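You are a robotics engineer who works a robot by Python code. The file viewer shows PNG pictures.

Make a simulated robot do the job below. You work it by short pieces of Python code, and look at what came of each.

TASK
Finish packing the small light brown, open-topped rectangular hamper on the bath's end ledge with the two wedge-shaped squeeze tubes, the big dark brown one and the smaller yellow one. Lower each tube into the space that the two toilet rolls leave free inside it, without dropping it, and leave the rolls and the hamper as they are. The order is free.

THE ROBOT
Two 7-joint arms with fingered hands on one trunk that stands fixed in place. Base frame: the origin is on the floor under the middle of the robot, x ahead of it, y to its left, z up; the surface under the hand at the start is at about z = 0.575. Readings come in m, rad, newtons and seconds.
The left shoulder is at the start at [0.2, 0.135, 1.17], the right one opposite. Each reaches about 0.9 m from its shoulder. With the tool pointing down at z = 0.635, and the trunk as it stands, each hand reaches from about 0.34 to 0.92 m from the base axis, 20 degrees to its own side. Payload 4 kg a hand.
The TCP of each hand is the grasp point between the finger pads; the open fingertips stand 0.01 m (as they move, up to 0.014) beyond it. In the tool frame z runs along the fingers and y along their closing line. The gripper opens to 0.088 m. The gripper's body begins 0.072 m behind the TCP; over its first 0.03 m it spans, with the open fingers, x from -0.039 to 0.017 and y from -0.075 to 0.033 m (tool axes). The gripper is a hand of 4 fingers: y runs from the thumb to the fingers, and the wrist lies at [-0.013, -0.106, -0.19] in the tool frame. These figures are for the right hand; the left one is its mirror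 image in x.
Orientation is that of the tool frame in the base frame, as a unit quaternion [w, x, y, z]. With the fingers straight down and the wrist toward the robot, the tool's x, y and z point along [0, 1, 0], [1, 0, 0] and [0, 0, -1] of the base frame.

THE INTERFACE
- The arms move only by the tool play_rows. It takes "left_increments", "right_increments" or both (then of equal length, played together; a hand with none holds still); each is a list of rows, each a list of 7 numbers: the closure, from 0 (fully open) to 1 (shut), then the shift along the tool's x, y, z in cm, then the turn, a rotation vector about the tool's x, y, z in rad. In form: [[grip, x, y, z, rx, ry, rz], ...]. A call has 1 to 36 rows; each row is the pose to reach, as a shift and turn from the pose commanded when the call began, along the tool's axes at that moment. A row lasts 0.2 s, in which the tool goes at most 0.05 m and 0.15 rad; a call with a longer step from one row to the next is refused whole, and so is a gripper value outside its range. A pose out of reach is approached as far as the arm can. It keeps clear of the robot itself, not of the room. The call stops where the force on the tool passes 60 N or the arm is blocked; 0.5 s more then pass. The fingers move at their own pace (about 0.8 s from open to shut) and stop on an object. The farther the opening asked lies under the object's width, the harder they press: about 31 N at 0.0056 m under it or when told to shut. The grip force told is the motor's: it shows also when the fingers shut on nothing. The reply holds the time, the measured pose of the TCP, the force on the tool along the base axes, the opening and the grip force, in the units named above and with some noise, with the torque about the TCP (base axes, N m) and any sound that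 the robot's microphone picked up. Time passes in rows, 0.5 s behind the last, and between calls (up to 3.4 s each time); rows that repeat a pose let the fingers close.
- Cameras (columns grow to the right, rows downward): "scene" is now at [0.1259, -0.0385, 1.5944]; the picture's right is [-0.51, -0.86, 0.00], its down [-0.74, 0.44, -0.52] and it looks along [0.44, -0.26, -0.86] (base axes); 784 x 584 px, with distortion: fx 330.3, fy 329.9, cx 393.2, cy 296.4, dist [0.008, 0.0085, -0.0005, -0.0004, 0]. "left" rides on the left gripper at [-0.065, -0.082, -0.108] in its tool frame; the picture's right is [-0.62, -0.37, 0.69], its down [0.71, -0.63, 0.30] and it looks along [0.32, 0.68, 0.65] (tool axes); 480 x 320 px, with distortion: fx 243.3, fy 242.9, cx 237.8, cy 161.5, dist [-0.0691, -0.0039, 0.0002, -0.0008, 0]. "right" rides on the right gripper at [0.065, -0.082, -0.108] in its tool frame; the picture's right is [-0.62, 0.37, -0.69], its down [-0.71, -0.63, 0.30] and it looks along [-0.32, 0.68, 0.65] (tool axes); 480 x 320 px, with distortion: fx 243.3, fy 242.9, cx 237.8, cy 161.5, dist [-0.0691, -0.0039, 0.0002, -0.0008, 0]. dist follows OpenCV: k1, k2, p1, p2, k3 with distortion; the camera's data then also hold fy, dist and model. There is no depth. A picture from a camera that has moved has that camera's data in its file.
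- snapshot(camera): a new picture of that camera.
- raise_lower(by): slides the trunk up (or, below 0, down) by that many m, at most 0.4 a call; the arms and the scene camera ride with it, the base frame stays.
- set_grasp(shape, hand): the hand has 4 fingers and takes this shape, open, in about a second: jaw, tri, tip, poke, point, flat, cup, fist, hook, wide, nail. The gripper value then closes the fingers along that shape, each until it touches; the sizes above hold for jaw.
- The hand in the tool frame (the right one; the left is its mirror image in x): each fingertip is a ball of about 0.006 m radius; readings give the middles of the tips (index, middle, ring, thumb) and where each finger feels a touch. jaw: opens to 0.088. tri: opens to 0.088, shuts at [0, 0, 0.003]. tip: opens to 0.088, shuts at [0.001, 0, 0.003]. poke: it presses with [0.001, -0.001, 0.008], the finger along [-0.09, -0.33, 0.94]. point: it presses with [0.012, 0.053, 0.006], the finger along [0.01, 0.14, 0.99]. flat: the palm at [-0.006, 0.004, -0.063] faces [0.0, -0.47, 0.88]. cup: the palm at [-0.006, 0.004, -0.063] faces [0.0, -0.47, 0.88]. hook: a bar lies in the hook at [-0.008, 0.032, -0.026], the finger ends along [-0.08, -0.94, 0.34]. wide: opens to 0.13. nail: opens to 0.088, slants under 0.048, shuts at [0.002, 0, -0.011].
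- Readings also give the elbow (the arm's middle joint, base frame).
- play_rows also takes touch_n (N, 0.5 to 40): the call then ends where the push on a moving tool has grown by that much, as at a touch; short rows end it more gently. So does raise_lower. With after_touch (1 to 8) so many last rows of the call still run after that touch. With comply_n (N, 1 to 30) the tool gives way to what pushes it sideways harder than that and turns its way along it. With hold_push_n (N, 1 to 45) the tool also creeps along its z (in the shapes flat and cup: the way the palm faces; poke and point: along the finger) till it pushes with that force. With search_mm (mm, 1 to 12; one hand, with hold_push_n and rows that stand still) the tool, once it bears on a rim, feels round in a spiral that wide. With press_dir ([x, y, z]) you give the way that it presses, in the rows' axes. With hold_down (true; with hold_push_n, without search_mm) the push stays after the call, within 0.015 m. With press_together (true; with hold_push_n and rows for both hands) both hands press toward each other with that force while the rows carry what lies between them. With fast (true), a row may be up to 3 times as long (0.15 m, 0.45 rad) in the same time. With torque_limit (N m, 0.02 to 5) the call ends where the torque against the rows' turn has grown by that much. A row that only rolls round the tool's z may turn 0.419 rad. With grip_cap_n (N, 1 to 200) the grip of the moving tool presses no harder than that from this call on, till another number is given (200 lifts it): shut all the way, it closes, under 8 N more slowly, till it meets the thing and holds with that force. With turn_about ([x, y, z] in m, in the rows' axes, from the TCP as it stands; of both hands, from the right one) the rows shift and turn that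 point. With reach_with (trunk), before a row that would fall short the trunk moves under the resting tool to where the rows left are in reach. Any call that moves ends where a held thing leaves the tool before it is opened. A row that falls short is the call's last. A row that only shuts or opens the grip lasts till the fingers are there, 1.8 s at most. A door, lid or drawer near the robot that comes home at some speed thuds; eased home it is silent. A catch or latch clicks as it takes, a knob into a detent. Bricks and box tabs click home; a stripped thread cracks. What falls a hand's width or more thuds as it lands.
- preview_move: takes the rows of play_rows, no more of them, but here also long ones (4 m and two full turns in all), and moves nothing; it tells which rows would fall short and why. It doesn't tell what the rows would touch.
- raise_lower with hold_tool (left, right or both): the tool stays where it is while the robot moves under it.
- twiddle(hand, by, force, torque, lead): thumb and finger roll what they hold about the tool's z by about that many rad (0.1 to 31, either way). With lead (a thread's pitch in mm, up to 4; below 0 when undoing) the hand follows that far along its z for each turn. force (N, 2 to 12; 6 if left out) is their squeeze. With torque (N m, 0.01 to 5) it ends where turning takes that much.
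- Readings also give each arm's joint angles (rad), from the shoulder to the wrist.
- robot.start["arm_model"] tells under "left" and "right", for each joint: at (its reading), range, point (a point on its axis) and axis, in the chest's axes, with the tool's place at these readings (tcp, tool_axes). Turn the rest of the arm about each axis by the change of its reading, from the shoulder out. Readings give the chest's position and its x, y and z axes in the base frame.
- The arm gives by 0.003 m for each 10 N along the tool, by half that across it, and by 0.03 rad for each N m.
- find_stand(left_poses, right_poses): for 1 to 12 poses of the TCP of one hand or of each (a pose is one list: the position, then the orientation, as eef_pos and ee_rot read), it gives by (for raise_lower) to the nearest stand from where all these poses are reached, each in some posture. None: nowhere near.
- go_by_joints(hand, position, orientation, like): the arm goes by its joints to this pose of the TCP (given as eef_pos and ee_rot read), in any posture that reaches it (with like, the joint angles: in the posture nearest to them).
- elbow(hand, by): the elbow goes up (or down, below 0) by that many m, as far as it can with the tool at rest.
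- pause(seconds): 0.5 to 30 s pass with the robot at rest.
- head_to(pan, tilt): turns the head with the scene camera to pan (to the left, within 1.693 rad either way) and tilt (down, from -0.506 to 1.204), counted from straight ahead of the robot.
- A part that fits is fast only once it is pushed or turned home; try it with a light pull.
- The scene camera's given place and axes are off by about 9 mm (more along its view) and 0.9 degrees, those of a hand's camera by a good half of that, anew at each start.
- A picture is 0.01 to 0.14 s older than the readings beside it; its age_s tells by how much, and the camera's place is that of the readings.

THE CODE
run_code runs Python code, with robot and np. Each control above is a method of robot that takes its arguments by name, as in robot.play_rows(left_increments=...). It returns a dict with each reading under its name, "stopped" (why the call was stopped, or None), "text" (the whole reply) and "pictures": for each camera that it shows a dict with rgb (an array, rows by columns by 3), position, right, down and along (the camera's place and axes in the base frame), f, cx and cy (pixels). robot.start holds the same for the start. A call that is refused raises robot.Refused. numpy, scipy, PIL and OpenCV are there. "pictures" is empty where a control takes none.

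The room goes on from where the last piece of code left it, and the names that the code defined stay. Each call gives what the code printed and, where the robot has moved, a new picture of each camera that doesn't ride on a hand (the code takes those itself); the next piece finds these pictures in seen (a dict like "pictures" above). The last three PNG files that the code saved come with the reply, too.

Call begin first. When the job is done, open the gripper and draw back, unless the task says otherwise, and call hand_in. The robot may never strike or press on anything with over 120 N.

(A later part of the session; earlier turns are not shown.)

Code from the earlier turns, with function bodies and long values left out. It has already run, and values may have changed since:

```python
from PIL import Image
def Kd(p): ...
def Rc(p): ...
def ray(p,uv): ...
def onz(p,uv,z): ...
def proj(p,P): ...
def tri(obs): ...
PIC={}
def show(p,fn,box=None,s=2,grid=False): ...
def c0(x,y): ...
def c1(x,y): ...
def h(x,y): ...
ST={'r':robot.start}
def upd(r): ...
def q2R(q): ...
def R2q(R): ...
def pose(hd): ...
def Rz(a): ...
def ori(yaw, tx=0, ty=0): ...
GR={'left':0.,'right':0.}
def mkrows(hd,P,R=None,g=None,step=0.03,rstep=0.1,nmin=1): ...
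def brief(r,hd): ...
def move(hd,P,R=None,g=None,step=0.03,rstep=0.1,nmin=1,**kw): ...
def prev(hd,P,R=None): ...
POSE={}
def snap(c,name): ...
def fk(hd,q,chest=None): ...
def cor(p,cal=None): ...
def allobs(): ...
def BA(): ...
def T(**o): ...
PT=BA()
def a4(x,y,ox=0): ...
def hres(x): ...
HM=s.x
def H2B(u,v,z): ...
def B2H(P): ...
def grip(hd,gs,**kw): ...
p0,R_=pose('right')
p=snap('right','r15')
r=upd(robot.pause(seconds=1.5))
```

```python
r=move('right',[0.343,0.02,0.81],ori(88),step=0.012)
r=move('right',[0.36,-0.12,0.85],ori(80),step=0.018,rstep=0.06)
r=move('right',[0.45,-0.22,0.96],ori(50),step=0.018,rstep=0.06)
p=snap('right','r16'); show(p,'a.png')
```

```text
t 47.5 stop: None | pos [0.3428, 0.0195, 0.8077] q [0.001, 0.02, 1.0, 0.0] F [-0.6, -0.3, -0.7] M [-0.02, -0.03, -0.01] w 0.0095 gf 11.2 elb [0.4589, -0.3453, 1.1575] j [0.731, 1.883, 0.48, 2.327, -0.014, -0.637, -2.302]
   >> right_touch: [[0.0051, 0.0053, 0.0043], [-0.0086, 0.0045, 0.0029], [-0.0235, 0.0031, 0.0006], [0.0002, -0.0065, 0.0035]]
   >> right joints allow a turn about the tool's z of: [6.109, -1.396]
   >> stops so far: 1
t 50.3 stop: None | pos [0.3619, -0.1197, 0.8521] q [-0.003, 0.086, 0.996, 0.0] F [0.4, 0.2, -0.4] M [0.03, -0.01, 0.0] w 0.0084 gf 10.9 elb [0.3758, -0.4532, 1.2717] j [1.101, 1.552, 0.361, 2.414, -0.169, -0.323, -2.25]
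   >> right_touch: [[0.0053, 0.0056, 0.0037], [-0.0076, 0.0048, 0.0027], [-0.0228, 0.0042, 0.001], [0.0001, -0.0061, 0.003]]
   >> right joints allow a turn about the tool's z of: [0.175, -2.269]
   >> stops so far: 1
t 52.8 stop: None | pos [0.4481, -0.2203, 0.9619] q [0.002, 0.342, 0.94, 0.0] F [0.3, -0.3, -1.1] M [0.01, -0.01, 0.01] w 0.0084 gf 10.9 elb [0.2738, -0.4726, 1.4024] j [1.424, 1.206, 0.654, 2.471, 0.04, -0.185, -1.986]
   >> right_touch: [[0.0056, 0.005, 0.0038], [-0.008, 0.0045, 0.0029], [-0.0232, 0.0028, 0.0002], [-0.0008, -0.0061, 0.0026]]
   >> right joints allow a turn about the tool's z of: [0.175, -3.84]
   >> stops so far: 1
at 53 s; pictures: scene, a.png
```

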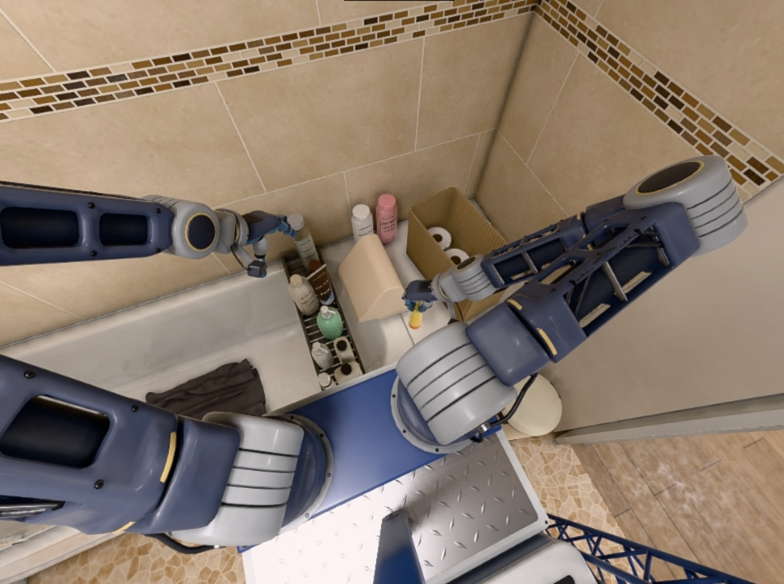

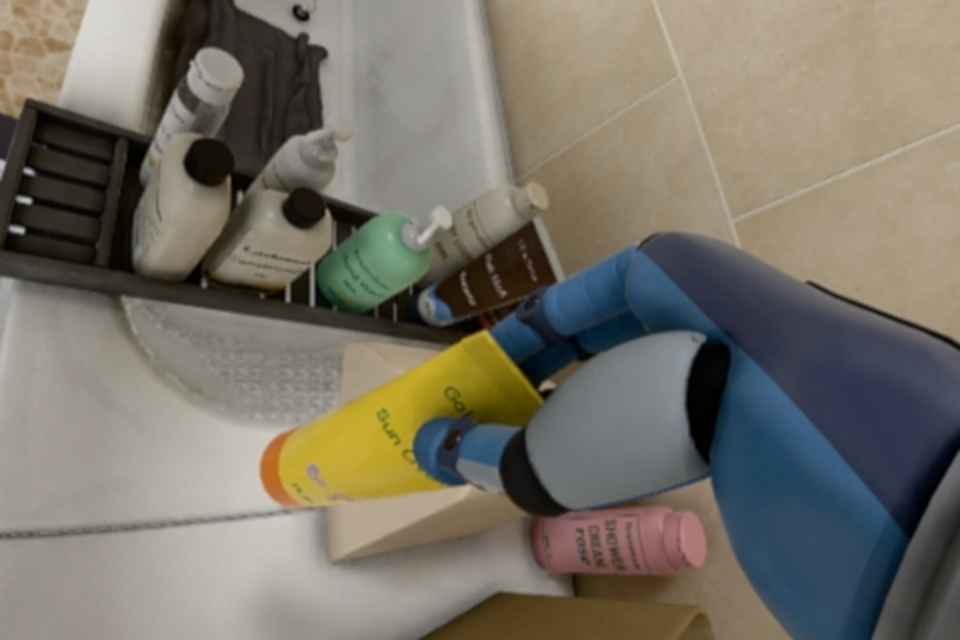

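```python
r=move('right',[0.55,-0.36,1.04],ori(10),step=0.018,rstep=0.07)
sp=snap('scene','s6')
from PIL import ImageDraw
def overlay(p,box,s,circs=(),lines=(),fn='a.png'):
    im=Image.fromarray(p['rgb']).crop(box); im=im.resize((int(im.size[0]*s),int(im.size[1]*s)),Image.LANCZOS); d=ImageDraw.Draw(im); q=cor(p)
    f=lambda P:(proj(q,P)-box[:2]+0.5)*s
    for P,rad,col in circs:
        c=f(P)[0]; dist=(np.array(P)-q['position'])@q['along']; rr=max(2,rad/dist*q['f']*s); d.ellipse([c[0]-rr,c[1]-rr,c[0]+rr,c[1]+rr],outline=col)
    for L,col in lines:
        d.line([tuple(x) for x in f(L)],fill=col)
    im.save(fn)
HS=[([0.069,-0.090,-0.116],0.022),([-0.0126,-0.106,-0.19],0.045),([-0.0126,-0.064,-0.134],0.035),([-0.01,-0.035,-0.095],0.035),([-0.01,0.0,-0.07],0.03),([0,-0.03,-0.05],0.02),([0,0.03,-0.03],0.013),([-0.025,0.03,-0.03],0.013)]
def handc(hd,P,R): 
    m=np.array([-1,1,1]) if hd=='left' else 1
    return [(P+R@(np.array(c)*m),r_,'red') for c,r_ in HS]
overlay(sp,(150,180,310,300),7,handc('left',*pose('left')))
P,R=pose('right'); c=proj(cor(sp),P+R@[0,-0.04,-0.07])[0].astype(int)
overlay(sp,(c[0]-70,c[1]-60,c[0]+70,c[1]+60),7,handc('right',P,R),fn='b.png')
for yaw in [-60,-80,-100,-125]:
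    print(yaw); r=robot.find_stand(right_poses=[list(H2B(-0.125,-0.03,z))+R2q(ori(yaw)) for z in (1.0,0.85,0.71)]); print(r['text'])
```

```text
t 55.5 stop: None | pos [0.5518, -0.3615, 1.0392] q [0.0, 0.643, 0.766, 0.001] F [0.0, -0.3, -0.7] M [-0.03, 0.02, 0.03] w 0.0084 gf 11.3 elb [0.247, -0.4485, 1.4714] j [1.51, 1.0, 0.841, 2.244, 0.429, -0.175, -1.663]
   >> right_touch: [[0.0052, 0.0045, 0.0037], [-0.0079, 0.0047, 0.0031], [-0.0235, 0.0023, 0.0003], [0.0006, -0.006, 0.0028]]
   >> right joints allow a turn about the tool's z of: [6.283, -3.491]
   >> stops so far: 1
-60
by: -0.1
-80
by: -0.1
-100
by: -0.2
-125
by: -0.2
at 55 s; pictures: scene, a.png, b.png
```

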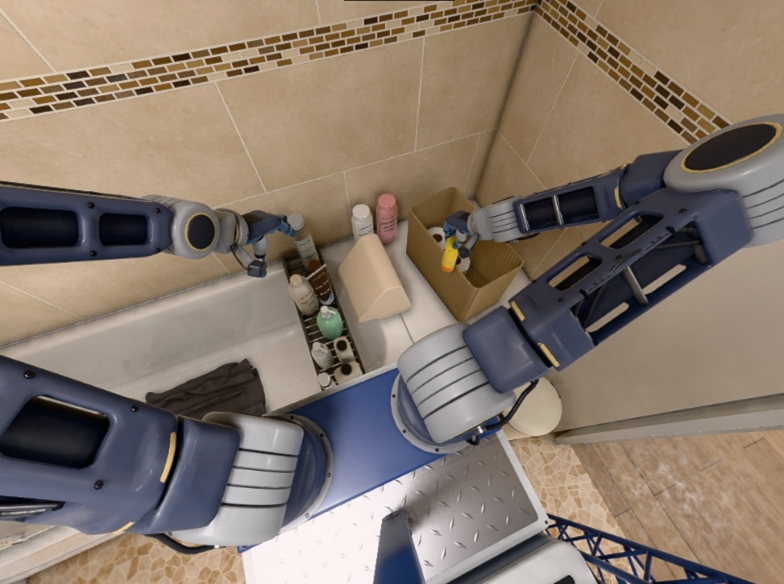

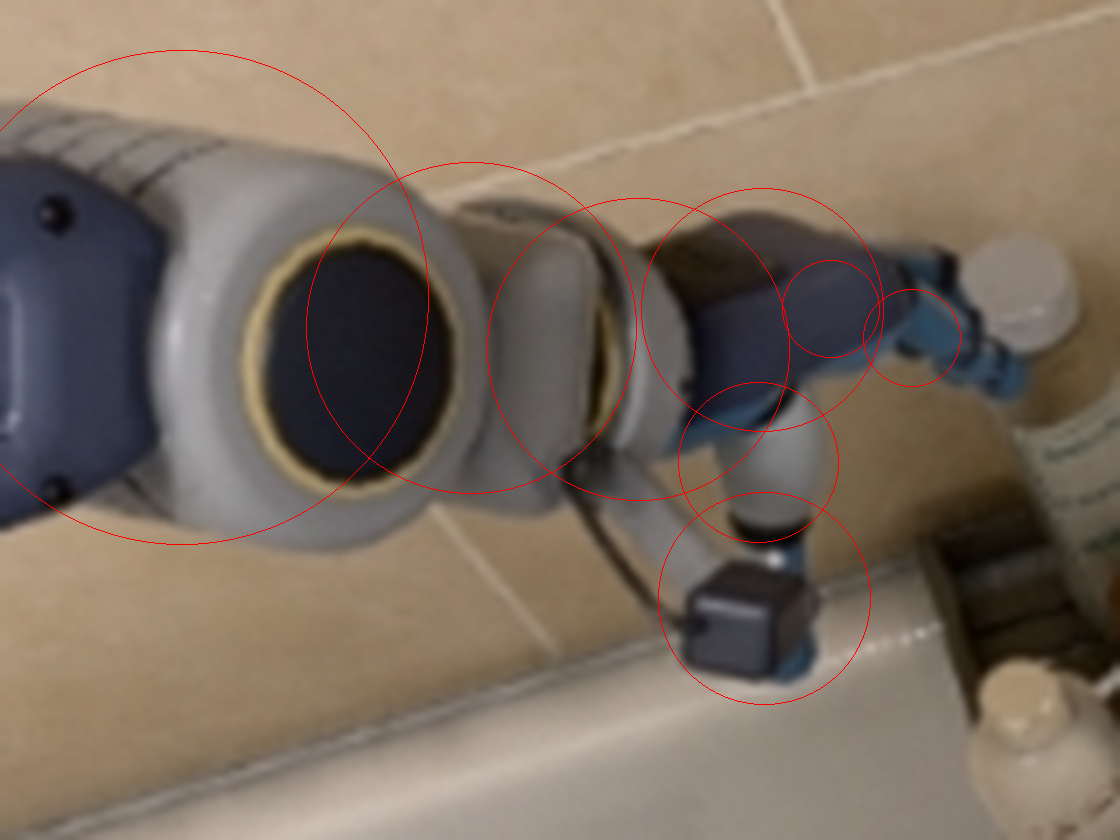

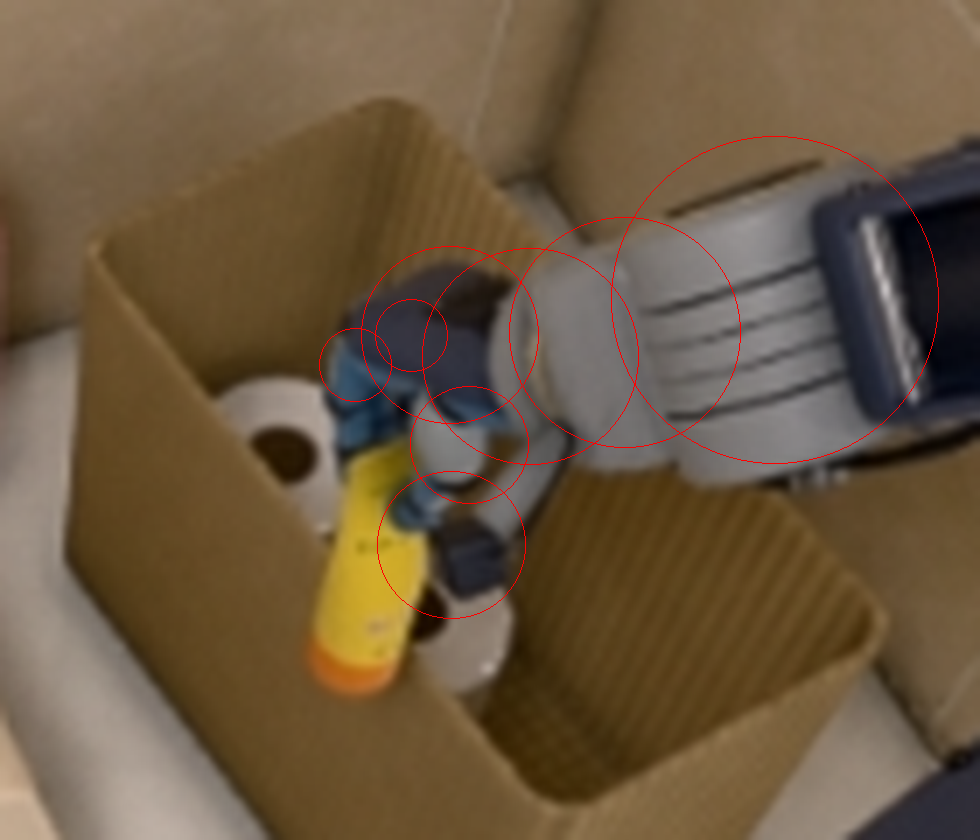

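```python
HS=[([0.066,-0.088,-0.113],0.019),([0.03,-0.082,-0.125],0.012),([-0.0126,-0.106,-0.19],0.048),([-0.0126,-0.064,-0.134],0.036),([-0.01,-0.04,-0.095],0.033),([-0.01,0.0,-0.07],0.03),([0,-0.03,-0.05],0.02),
 ([0.008,0.033,-0.035],0.011),([-0.027,0.033,-0.035],0.011),([0.005,0.024,0.0],0.008),([-0.023,0.024,0.0],0.008),([0,-0.024,0],0.01)]
UI,VI,ZR=0.187,0.094,0.842
def clear(u,v,yr,z,hw,cr,detail=False):
    R=ori(yr); out=[]
    for c,r_ in HS+[([hw,0,-0.02],0.001),([-hw,0,-0.02],0.001),([0,0,0.1],cr)]:
        P=np.array([u,v,z])+R@np.array(c); lat=min(UI-abs(P[0]),VI-abs(P[1]))
        d=lat if P[2]<ZR else np.hypot(max(lat,0),P[2]-ZR)
        out.append(d-r_)
    out.append(np.hypot(u,v)-0.055-cr)
    return np.round(out,3) if detail else min(out)
U=np.arange(-0.17,-0.05,0.005);V=np.arange(-0.07,0.071,0.005)
for yr in range(30,-181,-15):
    Y=sorted([(clear(u,v,yr,0.715,0.028,0.019),u,v) for u in U for v in V])[::-1]
    B=sorted([(clear(u,v,yr,0.775,0.039,0.026),u,v) for u in U for v in V if v>0.02])[::-1]
    Y2=[y for y in Y if y[2]<-0.034]
    print(yr,'Y',np.array(Y[0]),np.array(Y2[0]),'B',np.array(B[0]))
```

```text
30 Y [ 0.0038 -0.055   0.055 ] [-0.0185 -0.055  -0.035 ] B [ 0.0264 -0.105   0.03  ]
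15 Y [-0.001 -0.065  0.035] [-0.0049 -0.06   -0.035 ] B [ 0.0234 -0.1     0.03  ]
0 Y [ 0.006 -0.07  -0.04 ] [ 0.006 -0.07  -0.04 ] B [ 0.0217 -0.1     0.03  ]
-15 Y [ 0.0088 -0.075  -0.035 ] [ 0.0088 -0.075  -0.035 ] B [ 0.0207 -0.1     0.03  ]
-30 Y [ 0.0081 -0.075  -0.035 ] [ 0.0081 -0.075  -0.035 ] B [ 0.022 -0.1    0.035]
-45 Y [ 0.0011 -0.07   -0.035 ] [ 0.0011 -0.07   -0.035 ] B [ 0.0221 -0.1     0.025 ]
-60 Y [ 0.0009 -0.065  -0.04  ] [ 0.0009 -0.065  -0.04  ] B [ 0.0195 -0.1     0.02  ]
-75 Y [ 0.0079 -0.075  -0.035 ] [ 0.0079 -0.075  -0.035 ] B [ 0.0142 -0.095   0.02  ]
-90 Y [ 0.017 -0.09  -0.03 ] [ 0.015 -0.085 -0.035] B [ 0.011 -0.09   0.02 ]
-105 Y [ 0.0176 -0.09   -0.03  ] [ 0.0141 -0.085  -0.035 ] B [ 0.0101 -0.09    0.02  ]
-120 Y [ 0.0201 -0.09   -0.03  ] [ 0.0154 -0.085  -0.035 ] B [ 0.0113 -0.095   0.02  ]
-135 Y [ 0.0241 -0.095  -0.025 ] [ 0.019 -0.09  -0.035] B [ 0.0147 -0.095   0.02  ]
-150 Y [ 0.0296 -0.1    -0.03  ] [ 0.0246 -0.095  -0.035 ] B [ 0.0203 -0.1     0.02  ]
-165 Y [ 0.0296 -0.105   0.    ] [-0.001 -0.065 -0.035] B [ 0.0271 -0.11    0.02  ]
-180 Y [ 0.0258 -0.1     0.02  ] [-0.026 -0.055 -0.035] B [ 0.0308 -0.11    0.02  ]
at 55 s; pictures: none, as the robot has not moved
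```

```python
print(clear(-0.118,-0.026,-135,0.715,0.028,0.019,True))
YP=lambda z:H2B(-0.118,-0.026,z); YY=9.5-135
r=move('right',YP(1.03),ori(-40),step=0.018,rstep=0.07)
r=upd(robot.raise_lower(by=-0.18,hold_tool='right')); brief(r,'right'); print(r['left_eef_pos'],r['left_elbow'],r['chest position'])
prev('right',YP(1.03),ori(YY))
```

```text
[0.065 0.071 0.025 0.03  0.052 0.032 0.069 0.028 0.016 0.039 0.028 0.075
 0.047 0.048 0.049 0.047]
t 58.5 stop: None | pos [0.5685, -0.5487, 1.0287] q [-0.002, 0.905, 0.425, -0.001] F [-0.5, 0.2, -0.5] M [0.02, -0.02, 0.01] w 0.0085 gf 10.8 elb [0.2672, -0.4545, 1.4589] j [1.45, 1.047, 0.726, 1.894, 0.815, -0.422, -1.398]
   >> right_touch: [[0.0048, 0.0049, 0.0037], [-0.0091, 0.0047, 0.002], [-0.0218, 0.0032, 0.0009], [0.0, -0.0056, 0.0029]]
   >> right joints allow a turn about the tool's z of: [6.109, -3.142]
   >> stops so far: 1
t 60.8 stop: None | pos [0.5685, -0.5488, 1.0294] q [-0.002, 0.905, 0.426, -0.002] F [0.3, 0.1, -1.3] M [-0.01, 0.02, 0.03] w 0.0084 gf 11.2 elb [0.2849, -0.3758, 1.4513] j [1.3, 0.691, 0.517, 1.92, 1.318, -0.148, -1.66]
   >> right_touch: [[0.0057, 0.0056, 0.0046], [-0.0087, 0.0043, 0.0031], [-0.0217, 0.0027, 0.0013], [0.0005, -0.0059, 0.0023]]
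   >> right hand out of reach, approached as far as the arm can: row 1
   >> stops so far: 1
[0.5599, 0.04, 1.0936] [0.314, 0.2637, 1.5119] [0.2028, -0.0012, 1.1936]
every row is in reach
right fingertips at the last pose, as now bent (base frame): [[0.568, -0.56, 1.027], [0.556, -0.551, 1.028], [0.546, -0.543, 1.029], [0.576, -0.542, 1.028]]
at 61 s; pictures: scene
```

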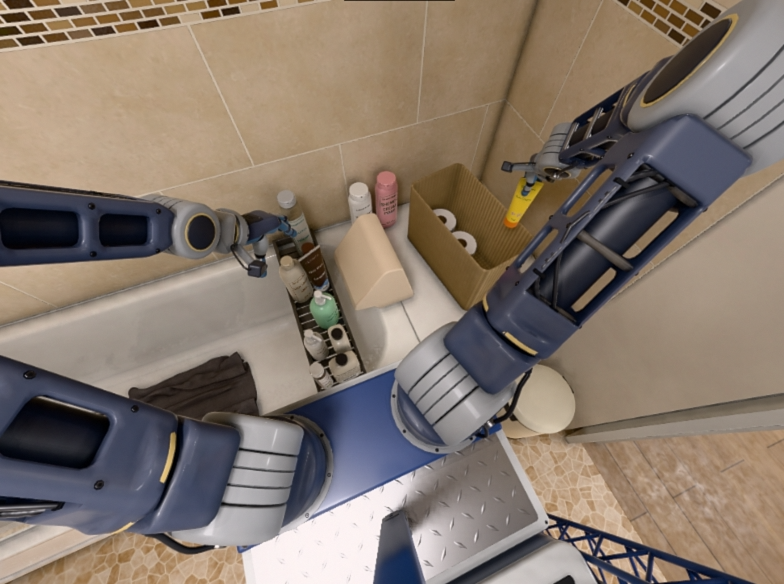

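```python
print(clear(-0.112,-0.03,-140,0.715,0.028,0.019,True))
YP=lambda z:H2B(-0.112,-0.03,z); YY=9.5-140
r=move('right',YP(1.02),ori(-85),step=0.018,rstep=0.07)
r=move('right',YP(1.01),ori(YY),step=0.018,rstep=0.07)
p=snap('right','r17'); show(p,'a.png')
prev('right',YP(0.70),ori(YY))
```

```text
[0.051 0.082 0.03  0.038 0.058 0.039 0.063 0.026 0.021 0.037 0.034 0.069
 0.042 0.056 0.045 0.042]
t 64.3 stop: None | pos [0.5746, -0.553, 1.0206] q [0.0, 0.999, 0.044, 0.003] F [-0.8, -0.1, -0.9] M [0.0, -0.03, -0.02] w 0.0082 gf 10.8 elb [0.332, -0.3723, 1.4351] j [1.134, 0.759, 0.552, 1.843, 1.557, -0.742, -1.126]
   >> right_touch: [[0.0051, 0.0045, 0.0034], [-0.0091, 0.0044, 0.0026], [-0.0222, 0.0033, 0.0008], [-0.0005, -0.0055, 0.003]]
   >> right joints allow a turn about the tool's z of: [5.236, -3.84]
   >> stops so far: 1
t 67.2 stop: None | pos [0.5773, -0.5535, 1.0091] q [0.001, 0.938, -0.348, -0.002] F [0.8, -0.5, -1.7] M [-0.02, 0.0, 0.0] w 0.0086 gf 10.5 elb [0.3862, -0.3778, 1.3904] j [0.97, 0.922, 0.511, 1.513, 1.983, -1.234, -0.803]
   >> right_touch: [[0.0044, 0.005, 0.004], [-0.009, 0.005, 0.0037], [-0.0231, 0.0038, 0.0012], [-0.0004, -0.0055, 0.0024]]
   >> right joints allow a turn about the tool's z of: [4.538, -4.712]
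   >> stops so far: 1
every row is in reach
right fingertips at the last pose, as now bent (base frame): [[0.574, -0.564, 0.697], [0.563, -0.556, 0.698], [0.554, -0.545, 0.699], [0.583, -0.546, 0.698]]
at 67 s; pictures: scene, a.png
```

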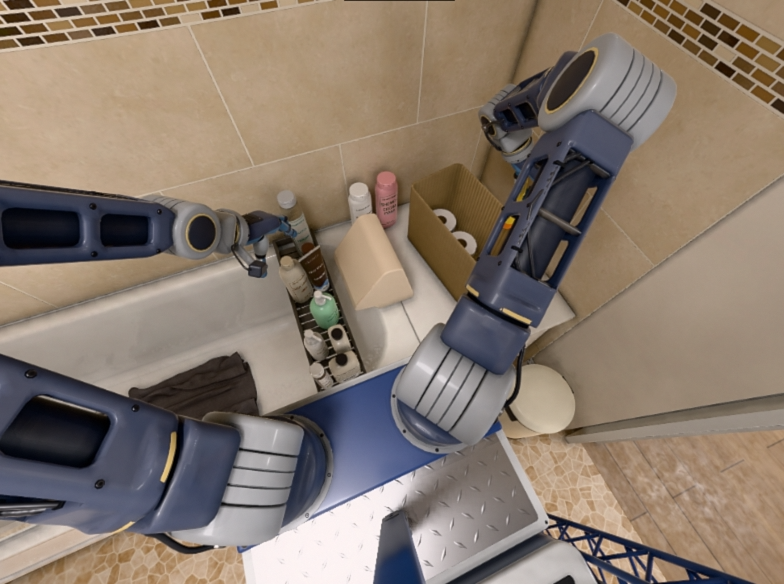

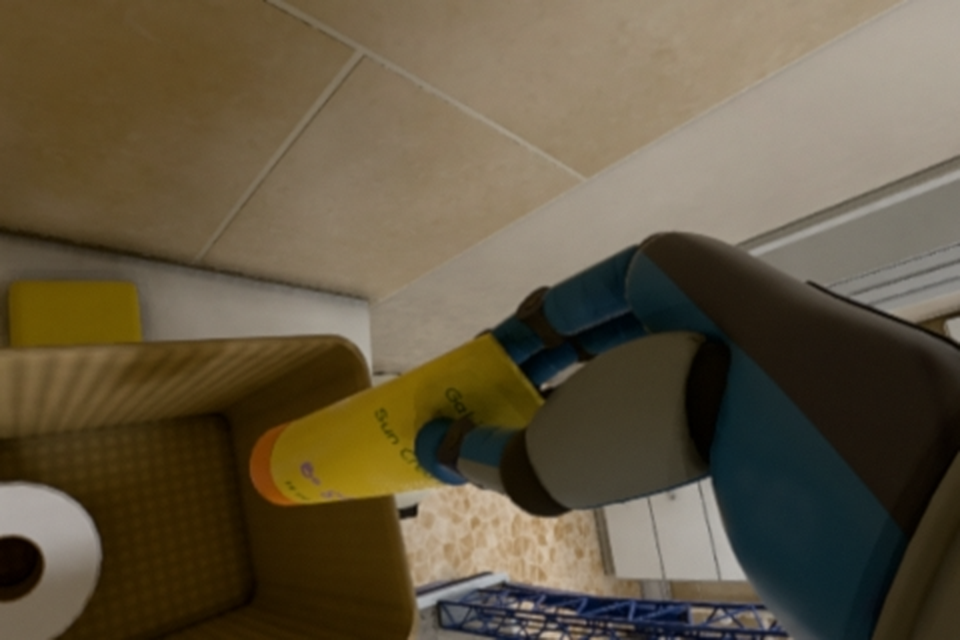

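```python
def rect(hu,hv,z): 
    c=[(-hu,-hv),(-hu,hv),(hu,hv),(hu,-hv),(-hu,-hv)]; o=[]
    for a,b in zip(c[:-1],c[1:]):
        for t in np.linspace(0,1,20): o.append(H2B(a[0]+(b[0]-a[0])*t,a[1]+(b[1]-a[1])*t,z))
    return np.array(o)
def circ(P,r_): return np.array([P+r_*np.array([np.cos(a),np.sin(a),0]) for a in np.linspace(0,2*np.pi,30)])
def front(p,L):
    q=cor(p); d=(L-q['position']); k=(d@q['along'])/np.linalg.norm(d,axis=1)>0.55
    segs=[];cur=[]
    for P,kk in zip(L,k):
        if kk: cur.append(P)
        else:
            if len(cur)>1: segs.append(np.array(cur))
            cur=[]
    if len(cur)>1: segs.append(np.array(cur))
    return segs
def hov(name,fn,extra=(),box=(0,0,480,320),s=2.4):
    p=PIC[name]; L=[(rect(HM[3]/2,HM[4]/2,HM[5]),'red'),(rect(UI,VI,0.58),'cyan'),(circ(PT['roll2'],0.054),'blue'),(circ(PT['roll1'],0.054),'blue')]+list(extra)
    overlay(p,box,s,lines=[(sg,c) for l,c in L for sg in front(p,l)],fn=fn)
P,R=POSE['r17']
hov('r17','a.png',[(circ(YP(0.58),0.018),'lime'),(circ(P+[0,0,-0.135],0.018),'white')])
P,R=POSE['r12']
hov('r12','b.png',[(circ(np.array([0.3425,0.0275,0.585]),0.018),'white')],box=(100,140,300,280),s=5)
def capctr(name,uv,L):
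    P,R=POSE[name]; o,v=ray(cor(PIC[name]),h(*uv)); b=(o-P)@v; t=-b+np.sqrt(b*b-((o-P)@(o-P)-L*L)); return (o+t*v-P)@R
print(capctr('r12',(291,468),0.135),capctr('r17',(280,466),0.135))
```

```text
[-0.0042  0.0006  0.1349] [ 0.0008 -0.0043  0.1349]
at 67 s; pictures: a.png, b.png
```

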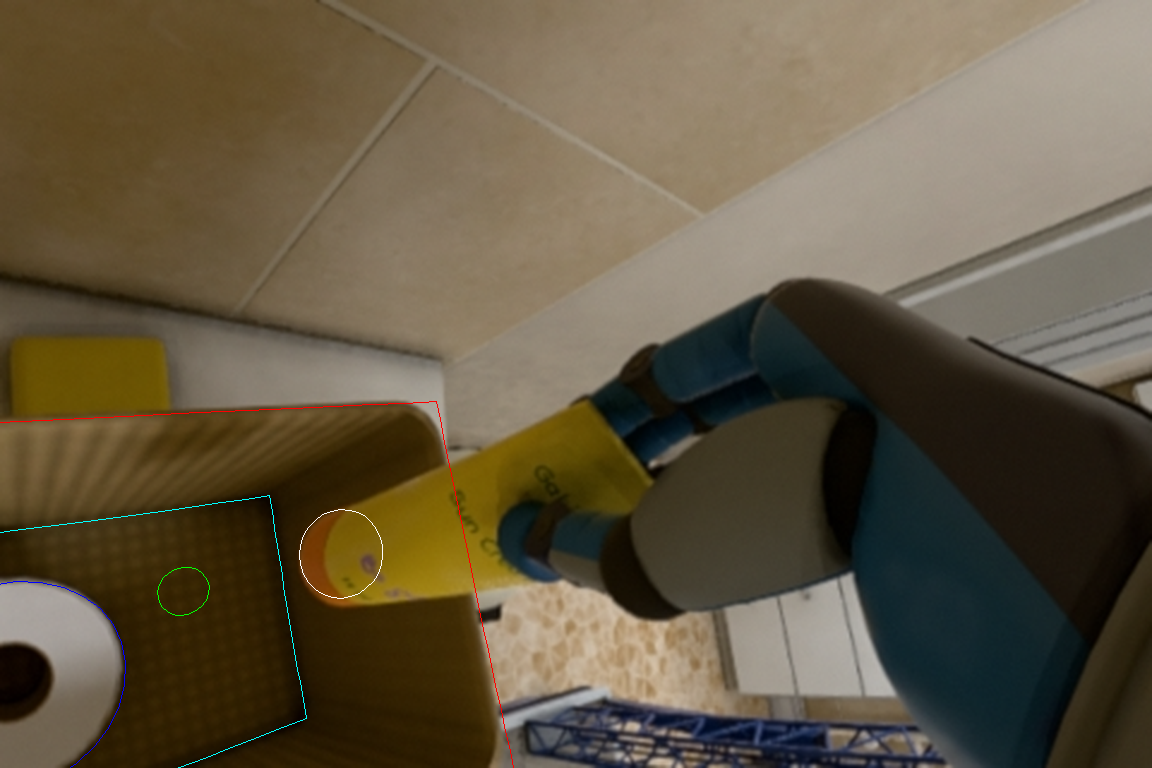

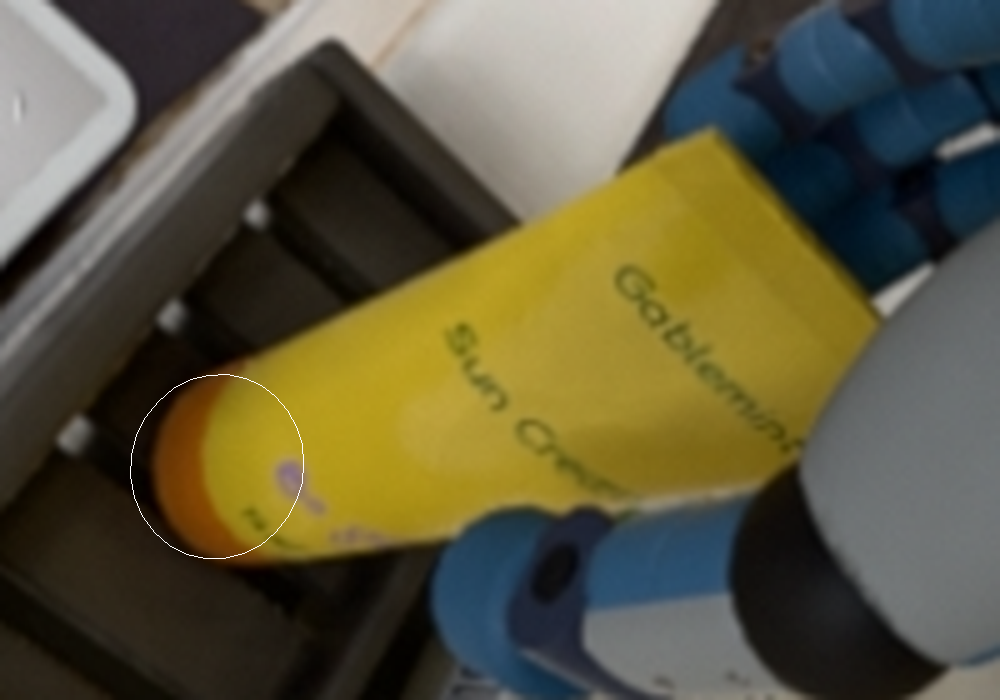

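```python
RY=ori(YY,-2,-2)
r=move('right',YP(0.92),RY,step=0.015,rstep=0.03)
r=move('right',YP(0.83),RY,step=0.012,rstep=0.03,touch_n=3)
p=snap('right','r18'); P,R=POSE['r18']; print(B2H(P))
hov('r18','a.png',[(circ(YP(0.58),0.018),'lime'),(circ(P+[0,0,-0.127],0.018),'white')])
print(B2H(fk('right',ST['r']['right_joint angles'])[2]))
```

```text
t 68.8 stop: None | pos [0.5775, -0.5553, 0.9203] q [0.012, 0.937, -0.348, -0.019] F [-0.6, 0.4, -1.0] M [-0.02, -0.02, -0.02] w 0.0087 gf 11.3 elb [0.4217, -0.391, 1.328] j [0.909, 1.101, 0.435, 1.452, 1.906, -1.185, -0.71]
   >> right_touch: [[0.0057, 0.0053, 0.0043], [-0.0082, 0.0048, 0.0031], [-0.0224, 0.0035, 0.0005], [0.0, -0.0065, 0.0029]]
   >> right joints allow a turn about the tool's z of: [4.538, -4.712]
   >> stops so far: 1
t 72.7 stop: None | pos [0.5744, -0.5506, 0.8301] q [0.009, 0.938, -0.347, -0.024] F [-0.1, 0.7, -0.4] M [0.01, -0.04, 0.0] w 0.0087 gf 11.0 elb [0.4404, -0.3945, 1.2608] j [0.869, 1.295, 0.38, 1.347, 1.85, -1.119, -0.646]
   >> right_touch: [[0.0051, 0.0045, 0.0041], [-0.0077, 0.005, 0.0032], [-0.0227, 0.0036, 0.0008], [-0.0007, -0.0062, 0.0029]]
   >> right joints allow a turn about the tool's z of: [1.222, -3.84]
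   >> stops so far: 1
[-0.1132 -0.027   0.8301]
[[-0.4142  0.445   1.0444]
 [-0.4142  0.445   1.1944]
 [-0.3611  0.3555  1.2238]
 [-0.2206  0.1458  1.2595]
 [-0.1508  0.0946  1.1937]
 [-0.0322  0.0487  1.0174]
 [-0.0673  0.0221  0.963 ]]
at 73 s; pictures: scene, a.png
```

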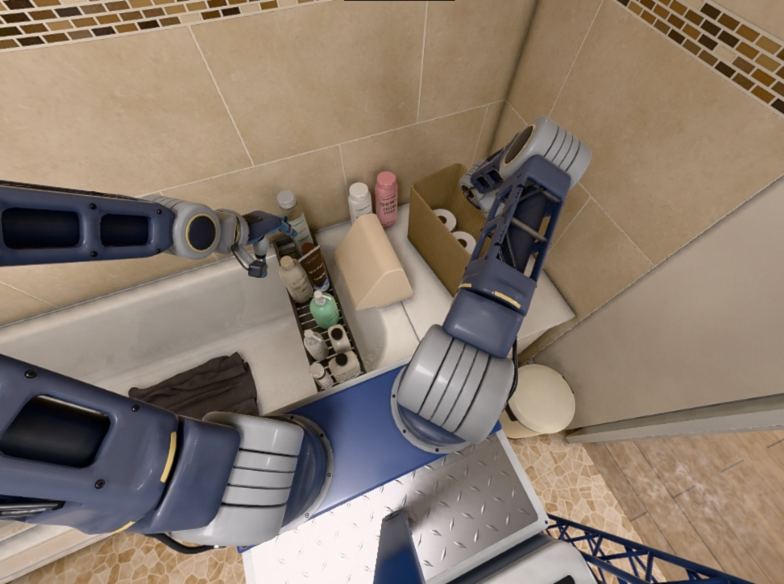

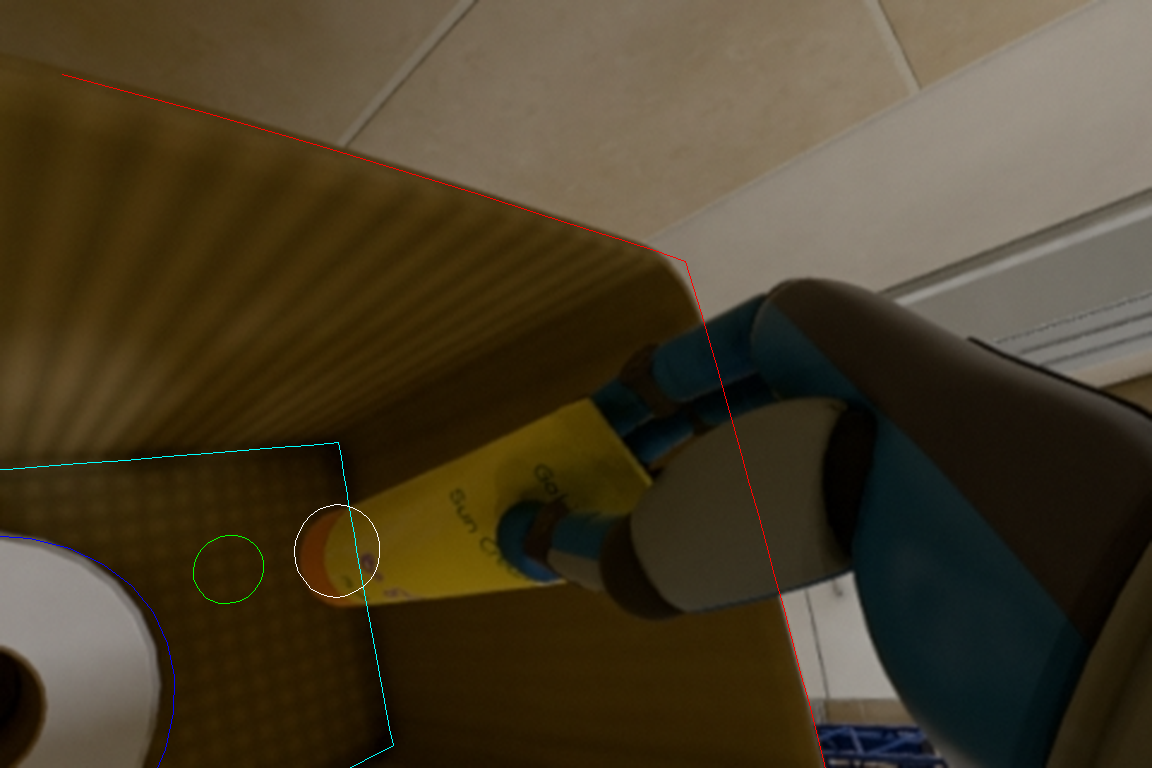

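```python
YP=lambda z:H2B(-0.113,-0.033,z)
r=move('right',YP(0.735),RY,step=0.008,rstep=0.03,touch_n=3)
p=snap('right','r19'); P,R=POSE['r19']; print(B2H(P))
hov('r19','a.png',[(circ(YP(0.58),0.018),'lime'),(circ(P+[0,0,-0.127],0.018),'white')])
F=fk('right',ST['r']['right_joint angles']); print(B2H(F[2])); print(F[3][5])
```

```text
t 77.0 stop: None | pos [0.5756, -0.5573, 0.7339] q [0.009, 0.938, -0.347, -0.024] F [0.3, -0.3, -0.9] M [-0.01, -0.01, 0.03] w 0.0096 gf 11.2 elb [0.4497, -0.3945, 1.1708] j [0.833, 1.543, 0.344, 1.103, 1.817, -1.073, -0.661]
   >> right_touch: [[0.0061, 0.0049, 0.0035], [-0.0084, 0.0037, 0.0027], [-0.0231, 0.0029, 0.0014], [0.001, -0.006, 0.0025]]
   >> right joints allow a turn about the tool's z of: [0.698, -3.316]
   >> stops so far: 1
[-0.1131 -0.0338  0.7339]
[[-0.4142  0.445   1.0444]
 [-0.4142  0.445   1.1944]
 [-0.3558  0.3541  1.1974]
 [-0.2083  0.148   1.1696]
 [-0.1433  0.0934  1.1016]
 [-0.0326  0.0421  0.9217]
 [-0.0677  0.0157  0.8672]]
[ 0.2971 -0.887   0.3534]
at 77 s; pictures: scene, a.png
```

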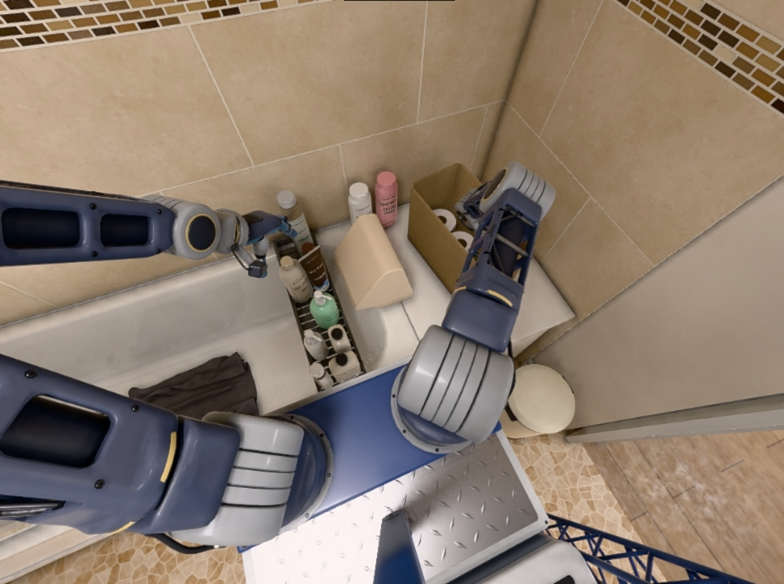

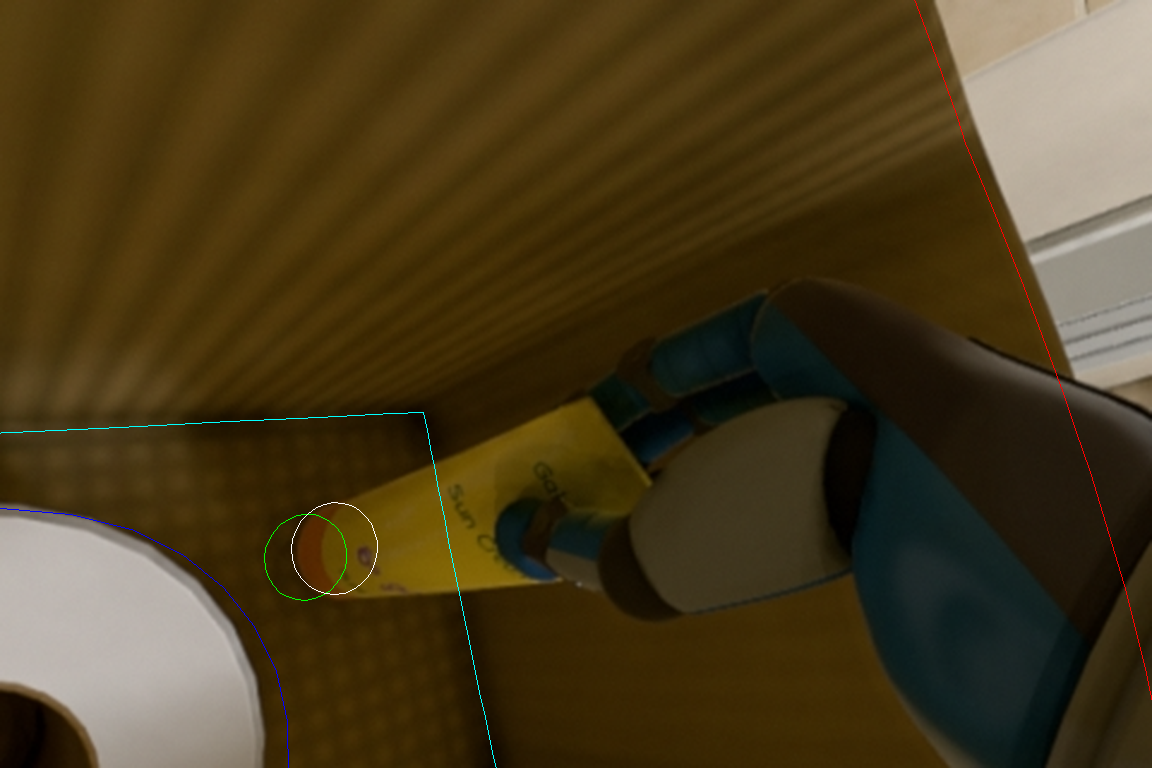

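```python
P,R=pose('right')
r=move('right',P+[0,0,-0.04],step=0.0015,touch_n=1.5)
r=upd(robot.pause(seconds=1.5)); brief(r,'right')
p=snap('right','r20'); P,R=POSE['r20']; print(B2H(P))
hov('r20','a.png',[(circ(P+[0,0,-0.127],0.018),'white')])
```

```text
t 81.7 stop: stopped in row 21 (right hand): the force on the tool changed by as much as was asked; the commanded pose now lies on the row's line, as far along as the tool got | pos [0.5744, -0.5563, 0.7053] q [0.009, 0.938, -0.347, -0.024] F [-0.2, -0.1, 0.7] M [0.02, -0.02, -0.01] w 0.0106 gf 11.4 elb [0.4532, -0.3873, 1.1397] j [0.819, 1.625, 0.34, 1.011, 1.813, -1.066, -0.675]
   >> right_touch: [[0.006, 0.0051, 0.0041], [-0.0092, 0.004, 0.0012], [-0.0215, 0.0032, 0.0009], [0.0001, -0.0063, 0.0029]]
   >> right joints allow a turn about the tool's z of: [0.524, -3.142]
   >> stops so far: 1
   >> stopped in row 21 (right hand): the force on the tool changed by as much as was asked; the commanded pose now lies on the row's line, as far along as the tool got
t 83.2 stop: None | pos [0.5744, -0.5564, 0.7054] q [0.009, 0.938, -0.347, -0.024] F [0.7, -0.8, 0.8] M [-0.05, 0.01, -0.01] w 0.009 gf 11.9 elb [0.4532, -0.3873, 1.1397] j [0.819, 1.623, 0.34, 1.011, 1.813, -1.066, -0.674]
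   >> left_mean force: [-0.04, -0.01, 0.04]
   >> right_mean force: [-0.16, -0.31, 0.52]
   >> right_touch: [[0.0047, 0.0066, 0.0038], [-0.0093, 0.0037, 0.0028], [-0.0225, 0.0024, 0.0007], [-0.0002, -0.0061, 0.0037]]
   >> stops so far: 1
[-0.1142 -0.0327  0.7054]
at 83 s; pictures: scene, a.png
```

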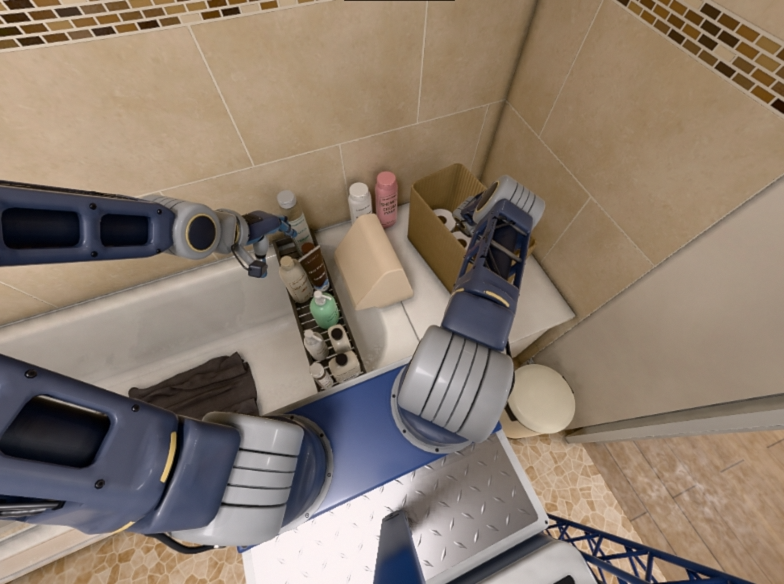

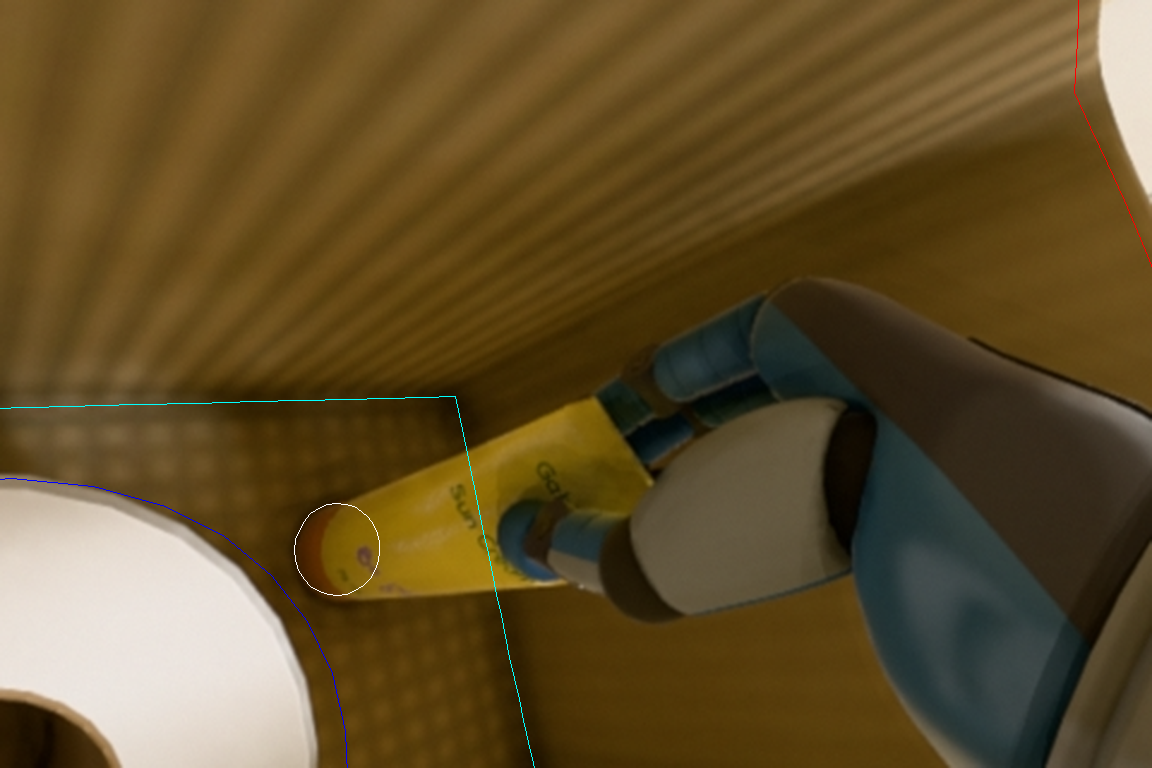

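```python
r=grip('right',[0.92,0.88,0.84,0.80,0.76,0.72,0.72])
p=snap('right','r21'); show(p,'a.png')
r=grip('right',[0.66,0.6,0.6,0.6])
p=snap('right','r22'); show(p,'b.png')
```

```text
t 85.5 stop: None | pos [0.5744, -0.5563, 0.7053] q [0.009, 0.938, -0.347, -0.024] F [0.3, 0.7, 0.7] M [-0.01, 0.04, 0.0] w 0.0249 gf 0.0 elb [0.4532, -0.3873, 1.1397] j [0.819, 1.625, 0.34, 1.011, 1.813, -1.066, -0.675]
   >> left_mean force: [0.05, -0.09, 0.04]
   >> right_mean force: [-0.03, -0.12, 0.16]
   >> right joints allow a turn about the tool's z of: [0.524, -3.142]
   >> stops so far: 1
[[0.0051, 0.0178, 0.0033], [-0.0091, 0.0179, 0.0026], [-0.0232, 0.0186, -0.0009], [0.0003, -0.0183, 0.0021]]
t 86.8 stop: None | pos [0.5744, -0.5563, 0.7053] q [0.009, 0.938, -0.347, -0.024] F [0.6, 0.1, 0.0] M [-0.03, 0.0, -0.01] w 0.0345 gf 0.0 elb [0.4532, -0.3873, 1.1397] j [0.819, 1.625, 0.34, 1.011, 1.813, -1.066, -0.675]
   >> left_mean force: [0.23, -0.11, -0.07]
   >> right_mean force: [-0.02, 0.12, 0.02]
   >> right joints allow a turn about the tool's z of: [0.524, -3.142]
   >> stops so far: 1
[[0.0051, 0.0228, 0.003], [-0.0083, 0.0242, 0.0031], [-0.0234, 0.0239, -0.0002], [0.0001, -0.0242, 0.0022]]
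at 87 s; pictures: scene, a.png, b.png
```

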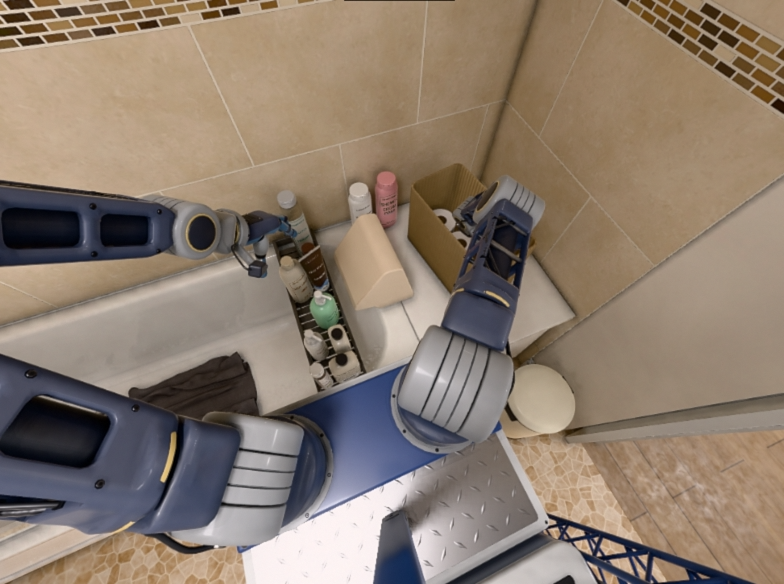

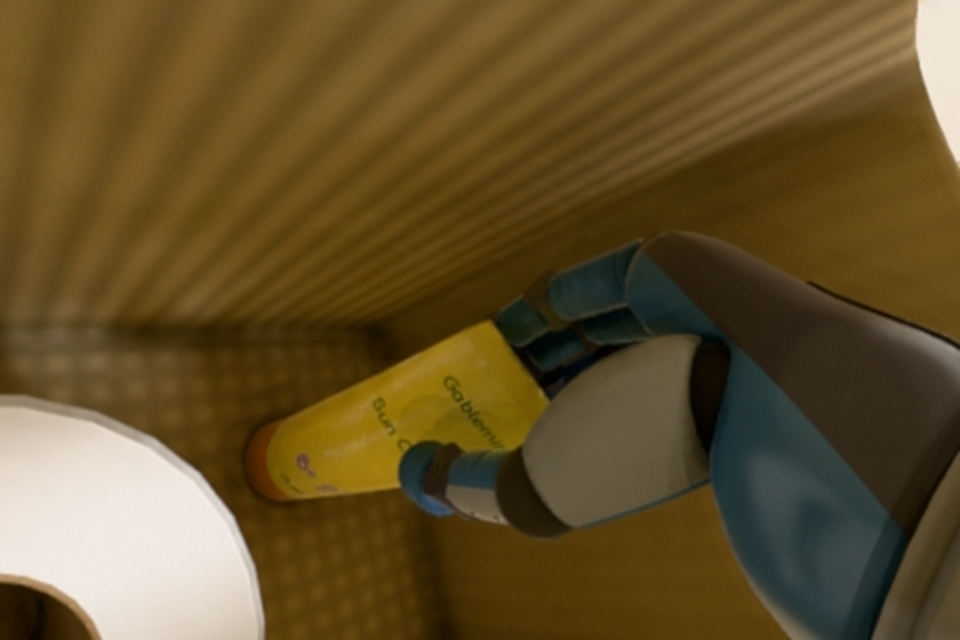

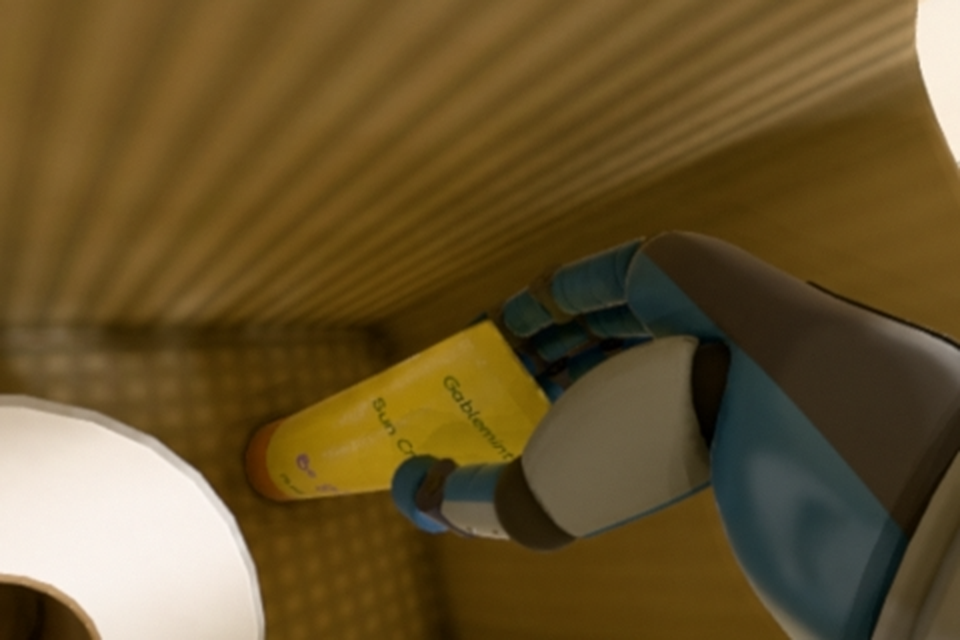

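```python
P,R=pose('right')
r=move('right',P+[0,0,0.06],step=0.008)
p=snap('right','r23'); show(p,'a.png')
r=move('right',YP(0.95),step=0.02)
p=snap('right','r24'); hov('r24','b.png')
```

```text
t 88.8 stop: None | pos [0.5757, -0.5577, 0.7666] q [0.009, 0.938, -0.347, -0.024] F [-0.1, 0.1, -0.1] M [-0.01, 0.01, 0.04] w 0.0345 gf 0.0 elb [0.4508, -0.3985, 1.1986] j [0.846, 1.461, 0.353, 1.187, 1.824, -1.086, -0.654]
   >> right joints allow a turn about the tool's z of: [0.698, -3.491]
   >> stops so far: 1
t 91.2 stop: None | pos [0.5757, -0.5549, 0.9481] q [0.009, 0.938, -0.347, -0.024] F [-0.4, 0.0, 0.4] M [0.0, -0.02, -0.02] w 0.0345 gf 0.1 elb [0.415, -0.3866, 1.3465] j [0.916, 1.044, 0.438, 1.466, 1.95, -1.204, -0.764]
   >> right joints allow a turn about the tool's z of: [4.538, -4.712]
   >> stops so far: 1
at 91 s; pictures: scene, a.png, b.png
```

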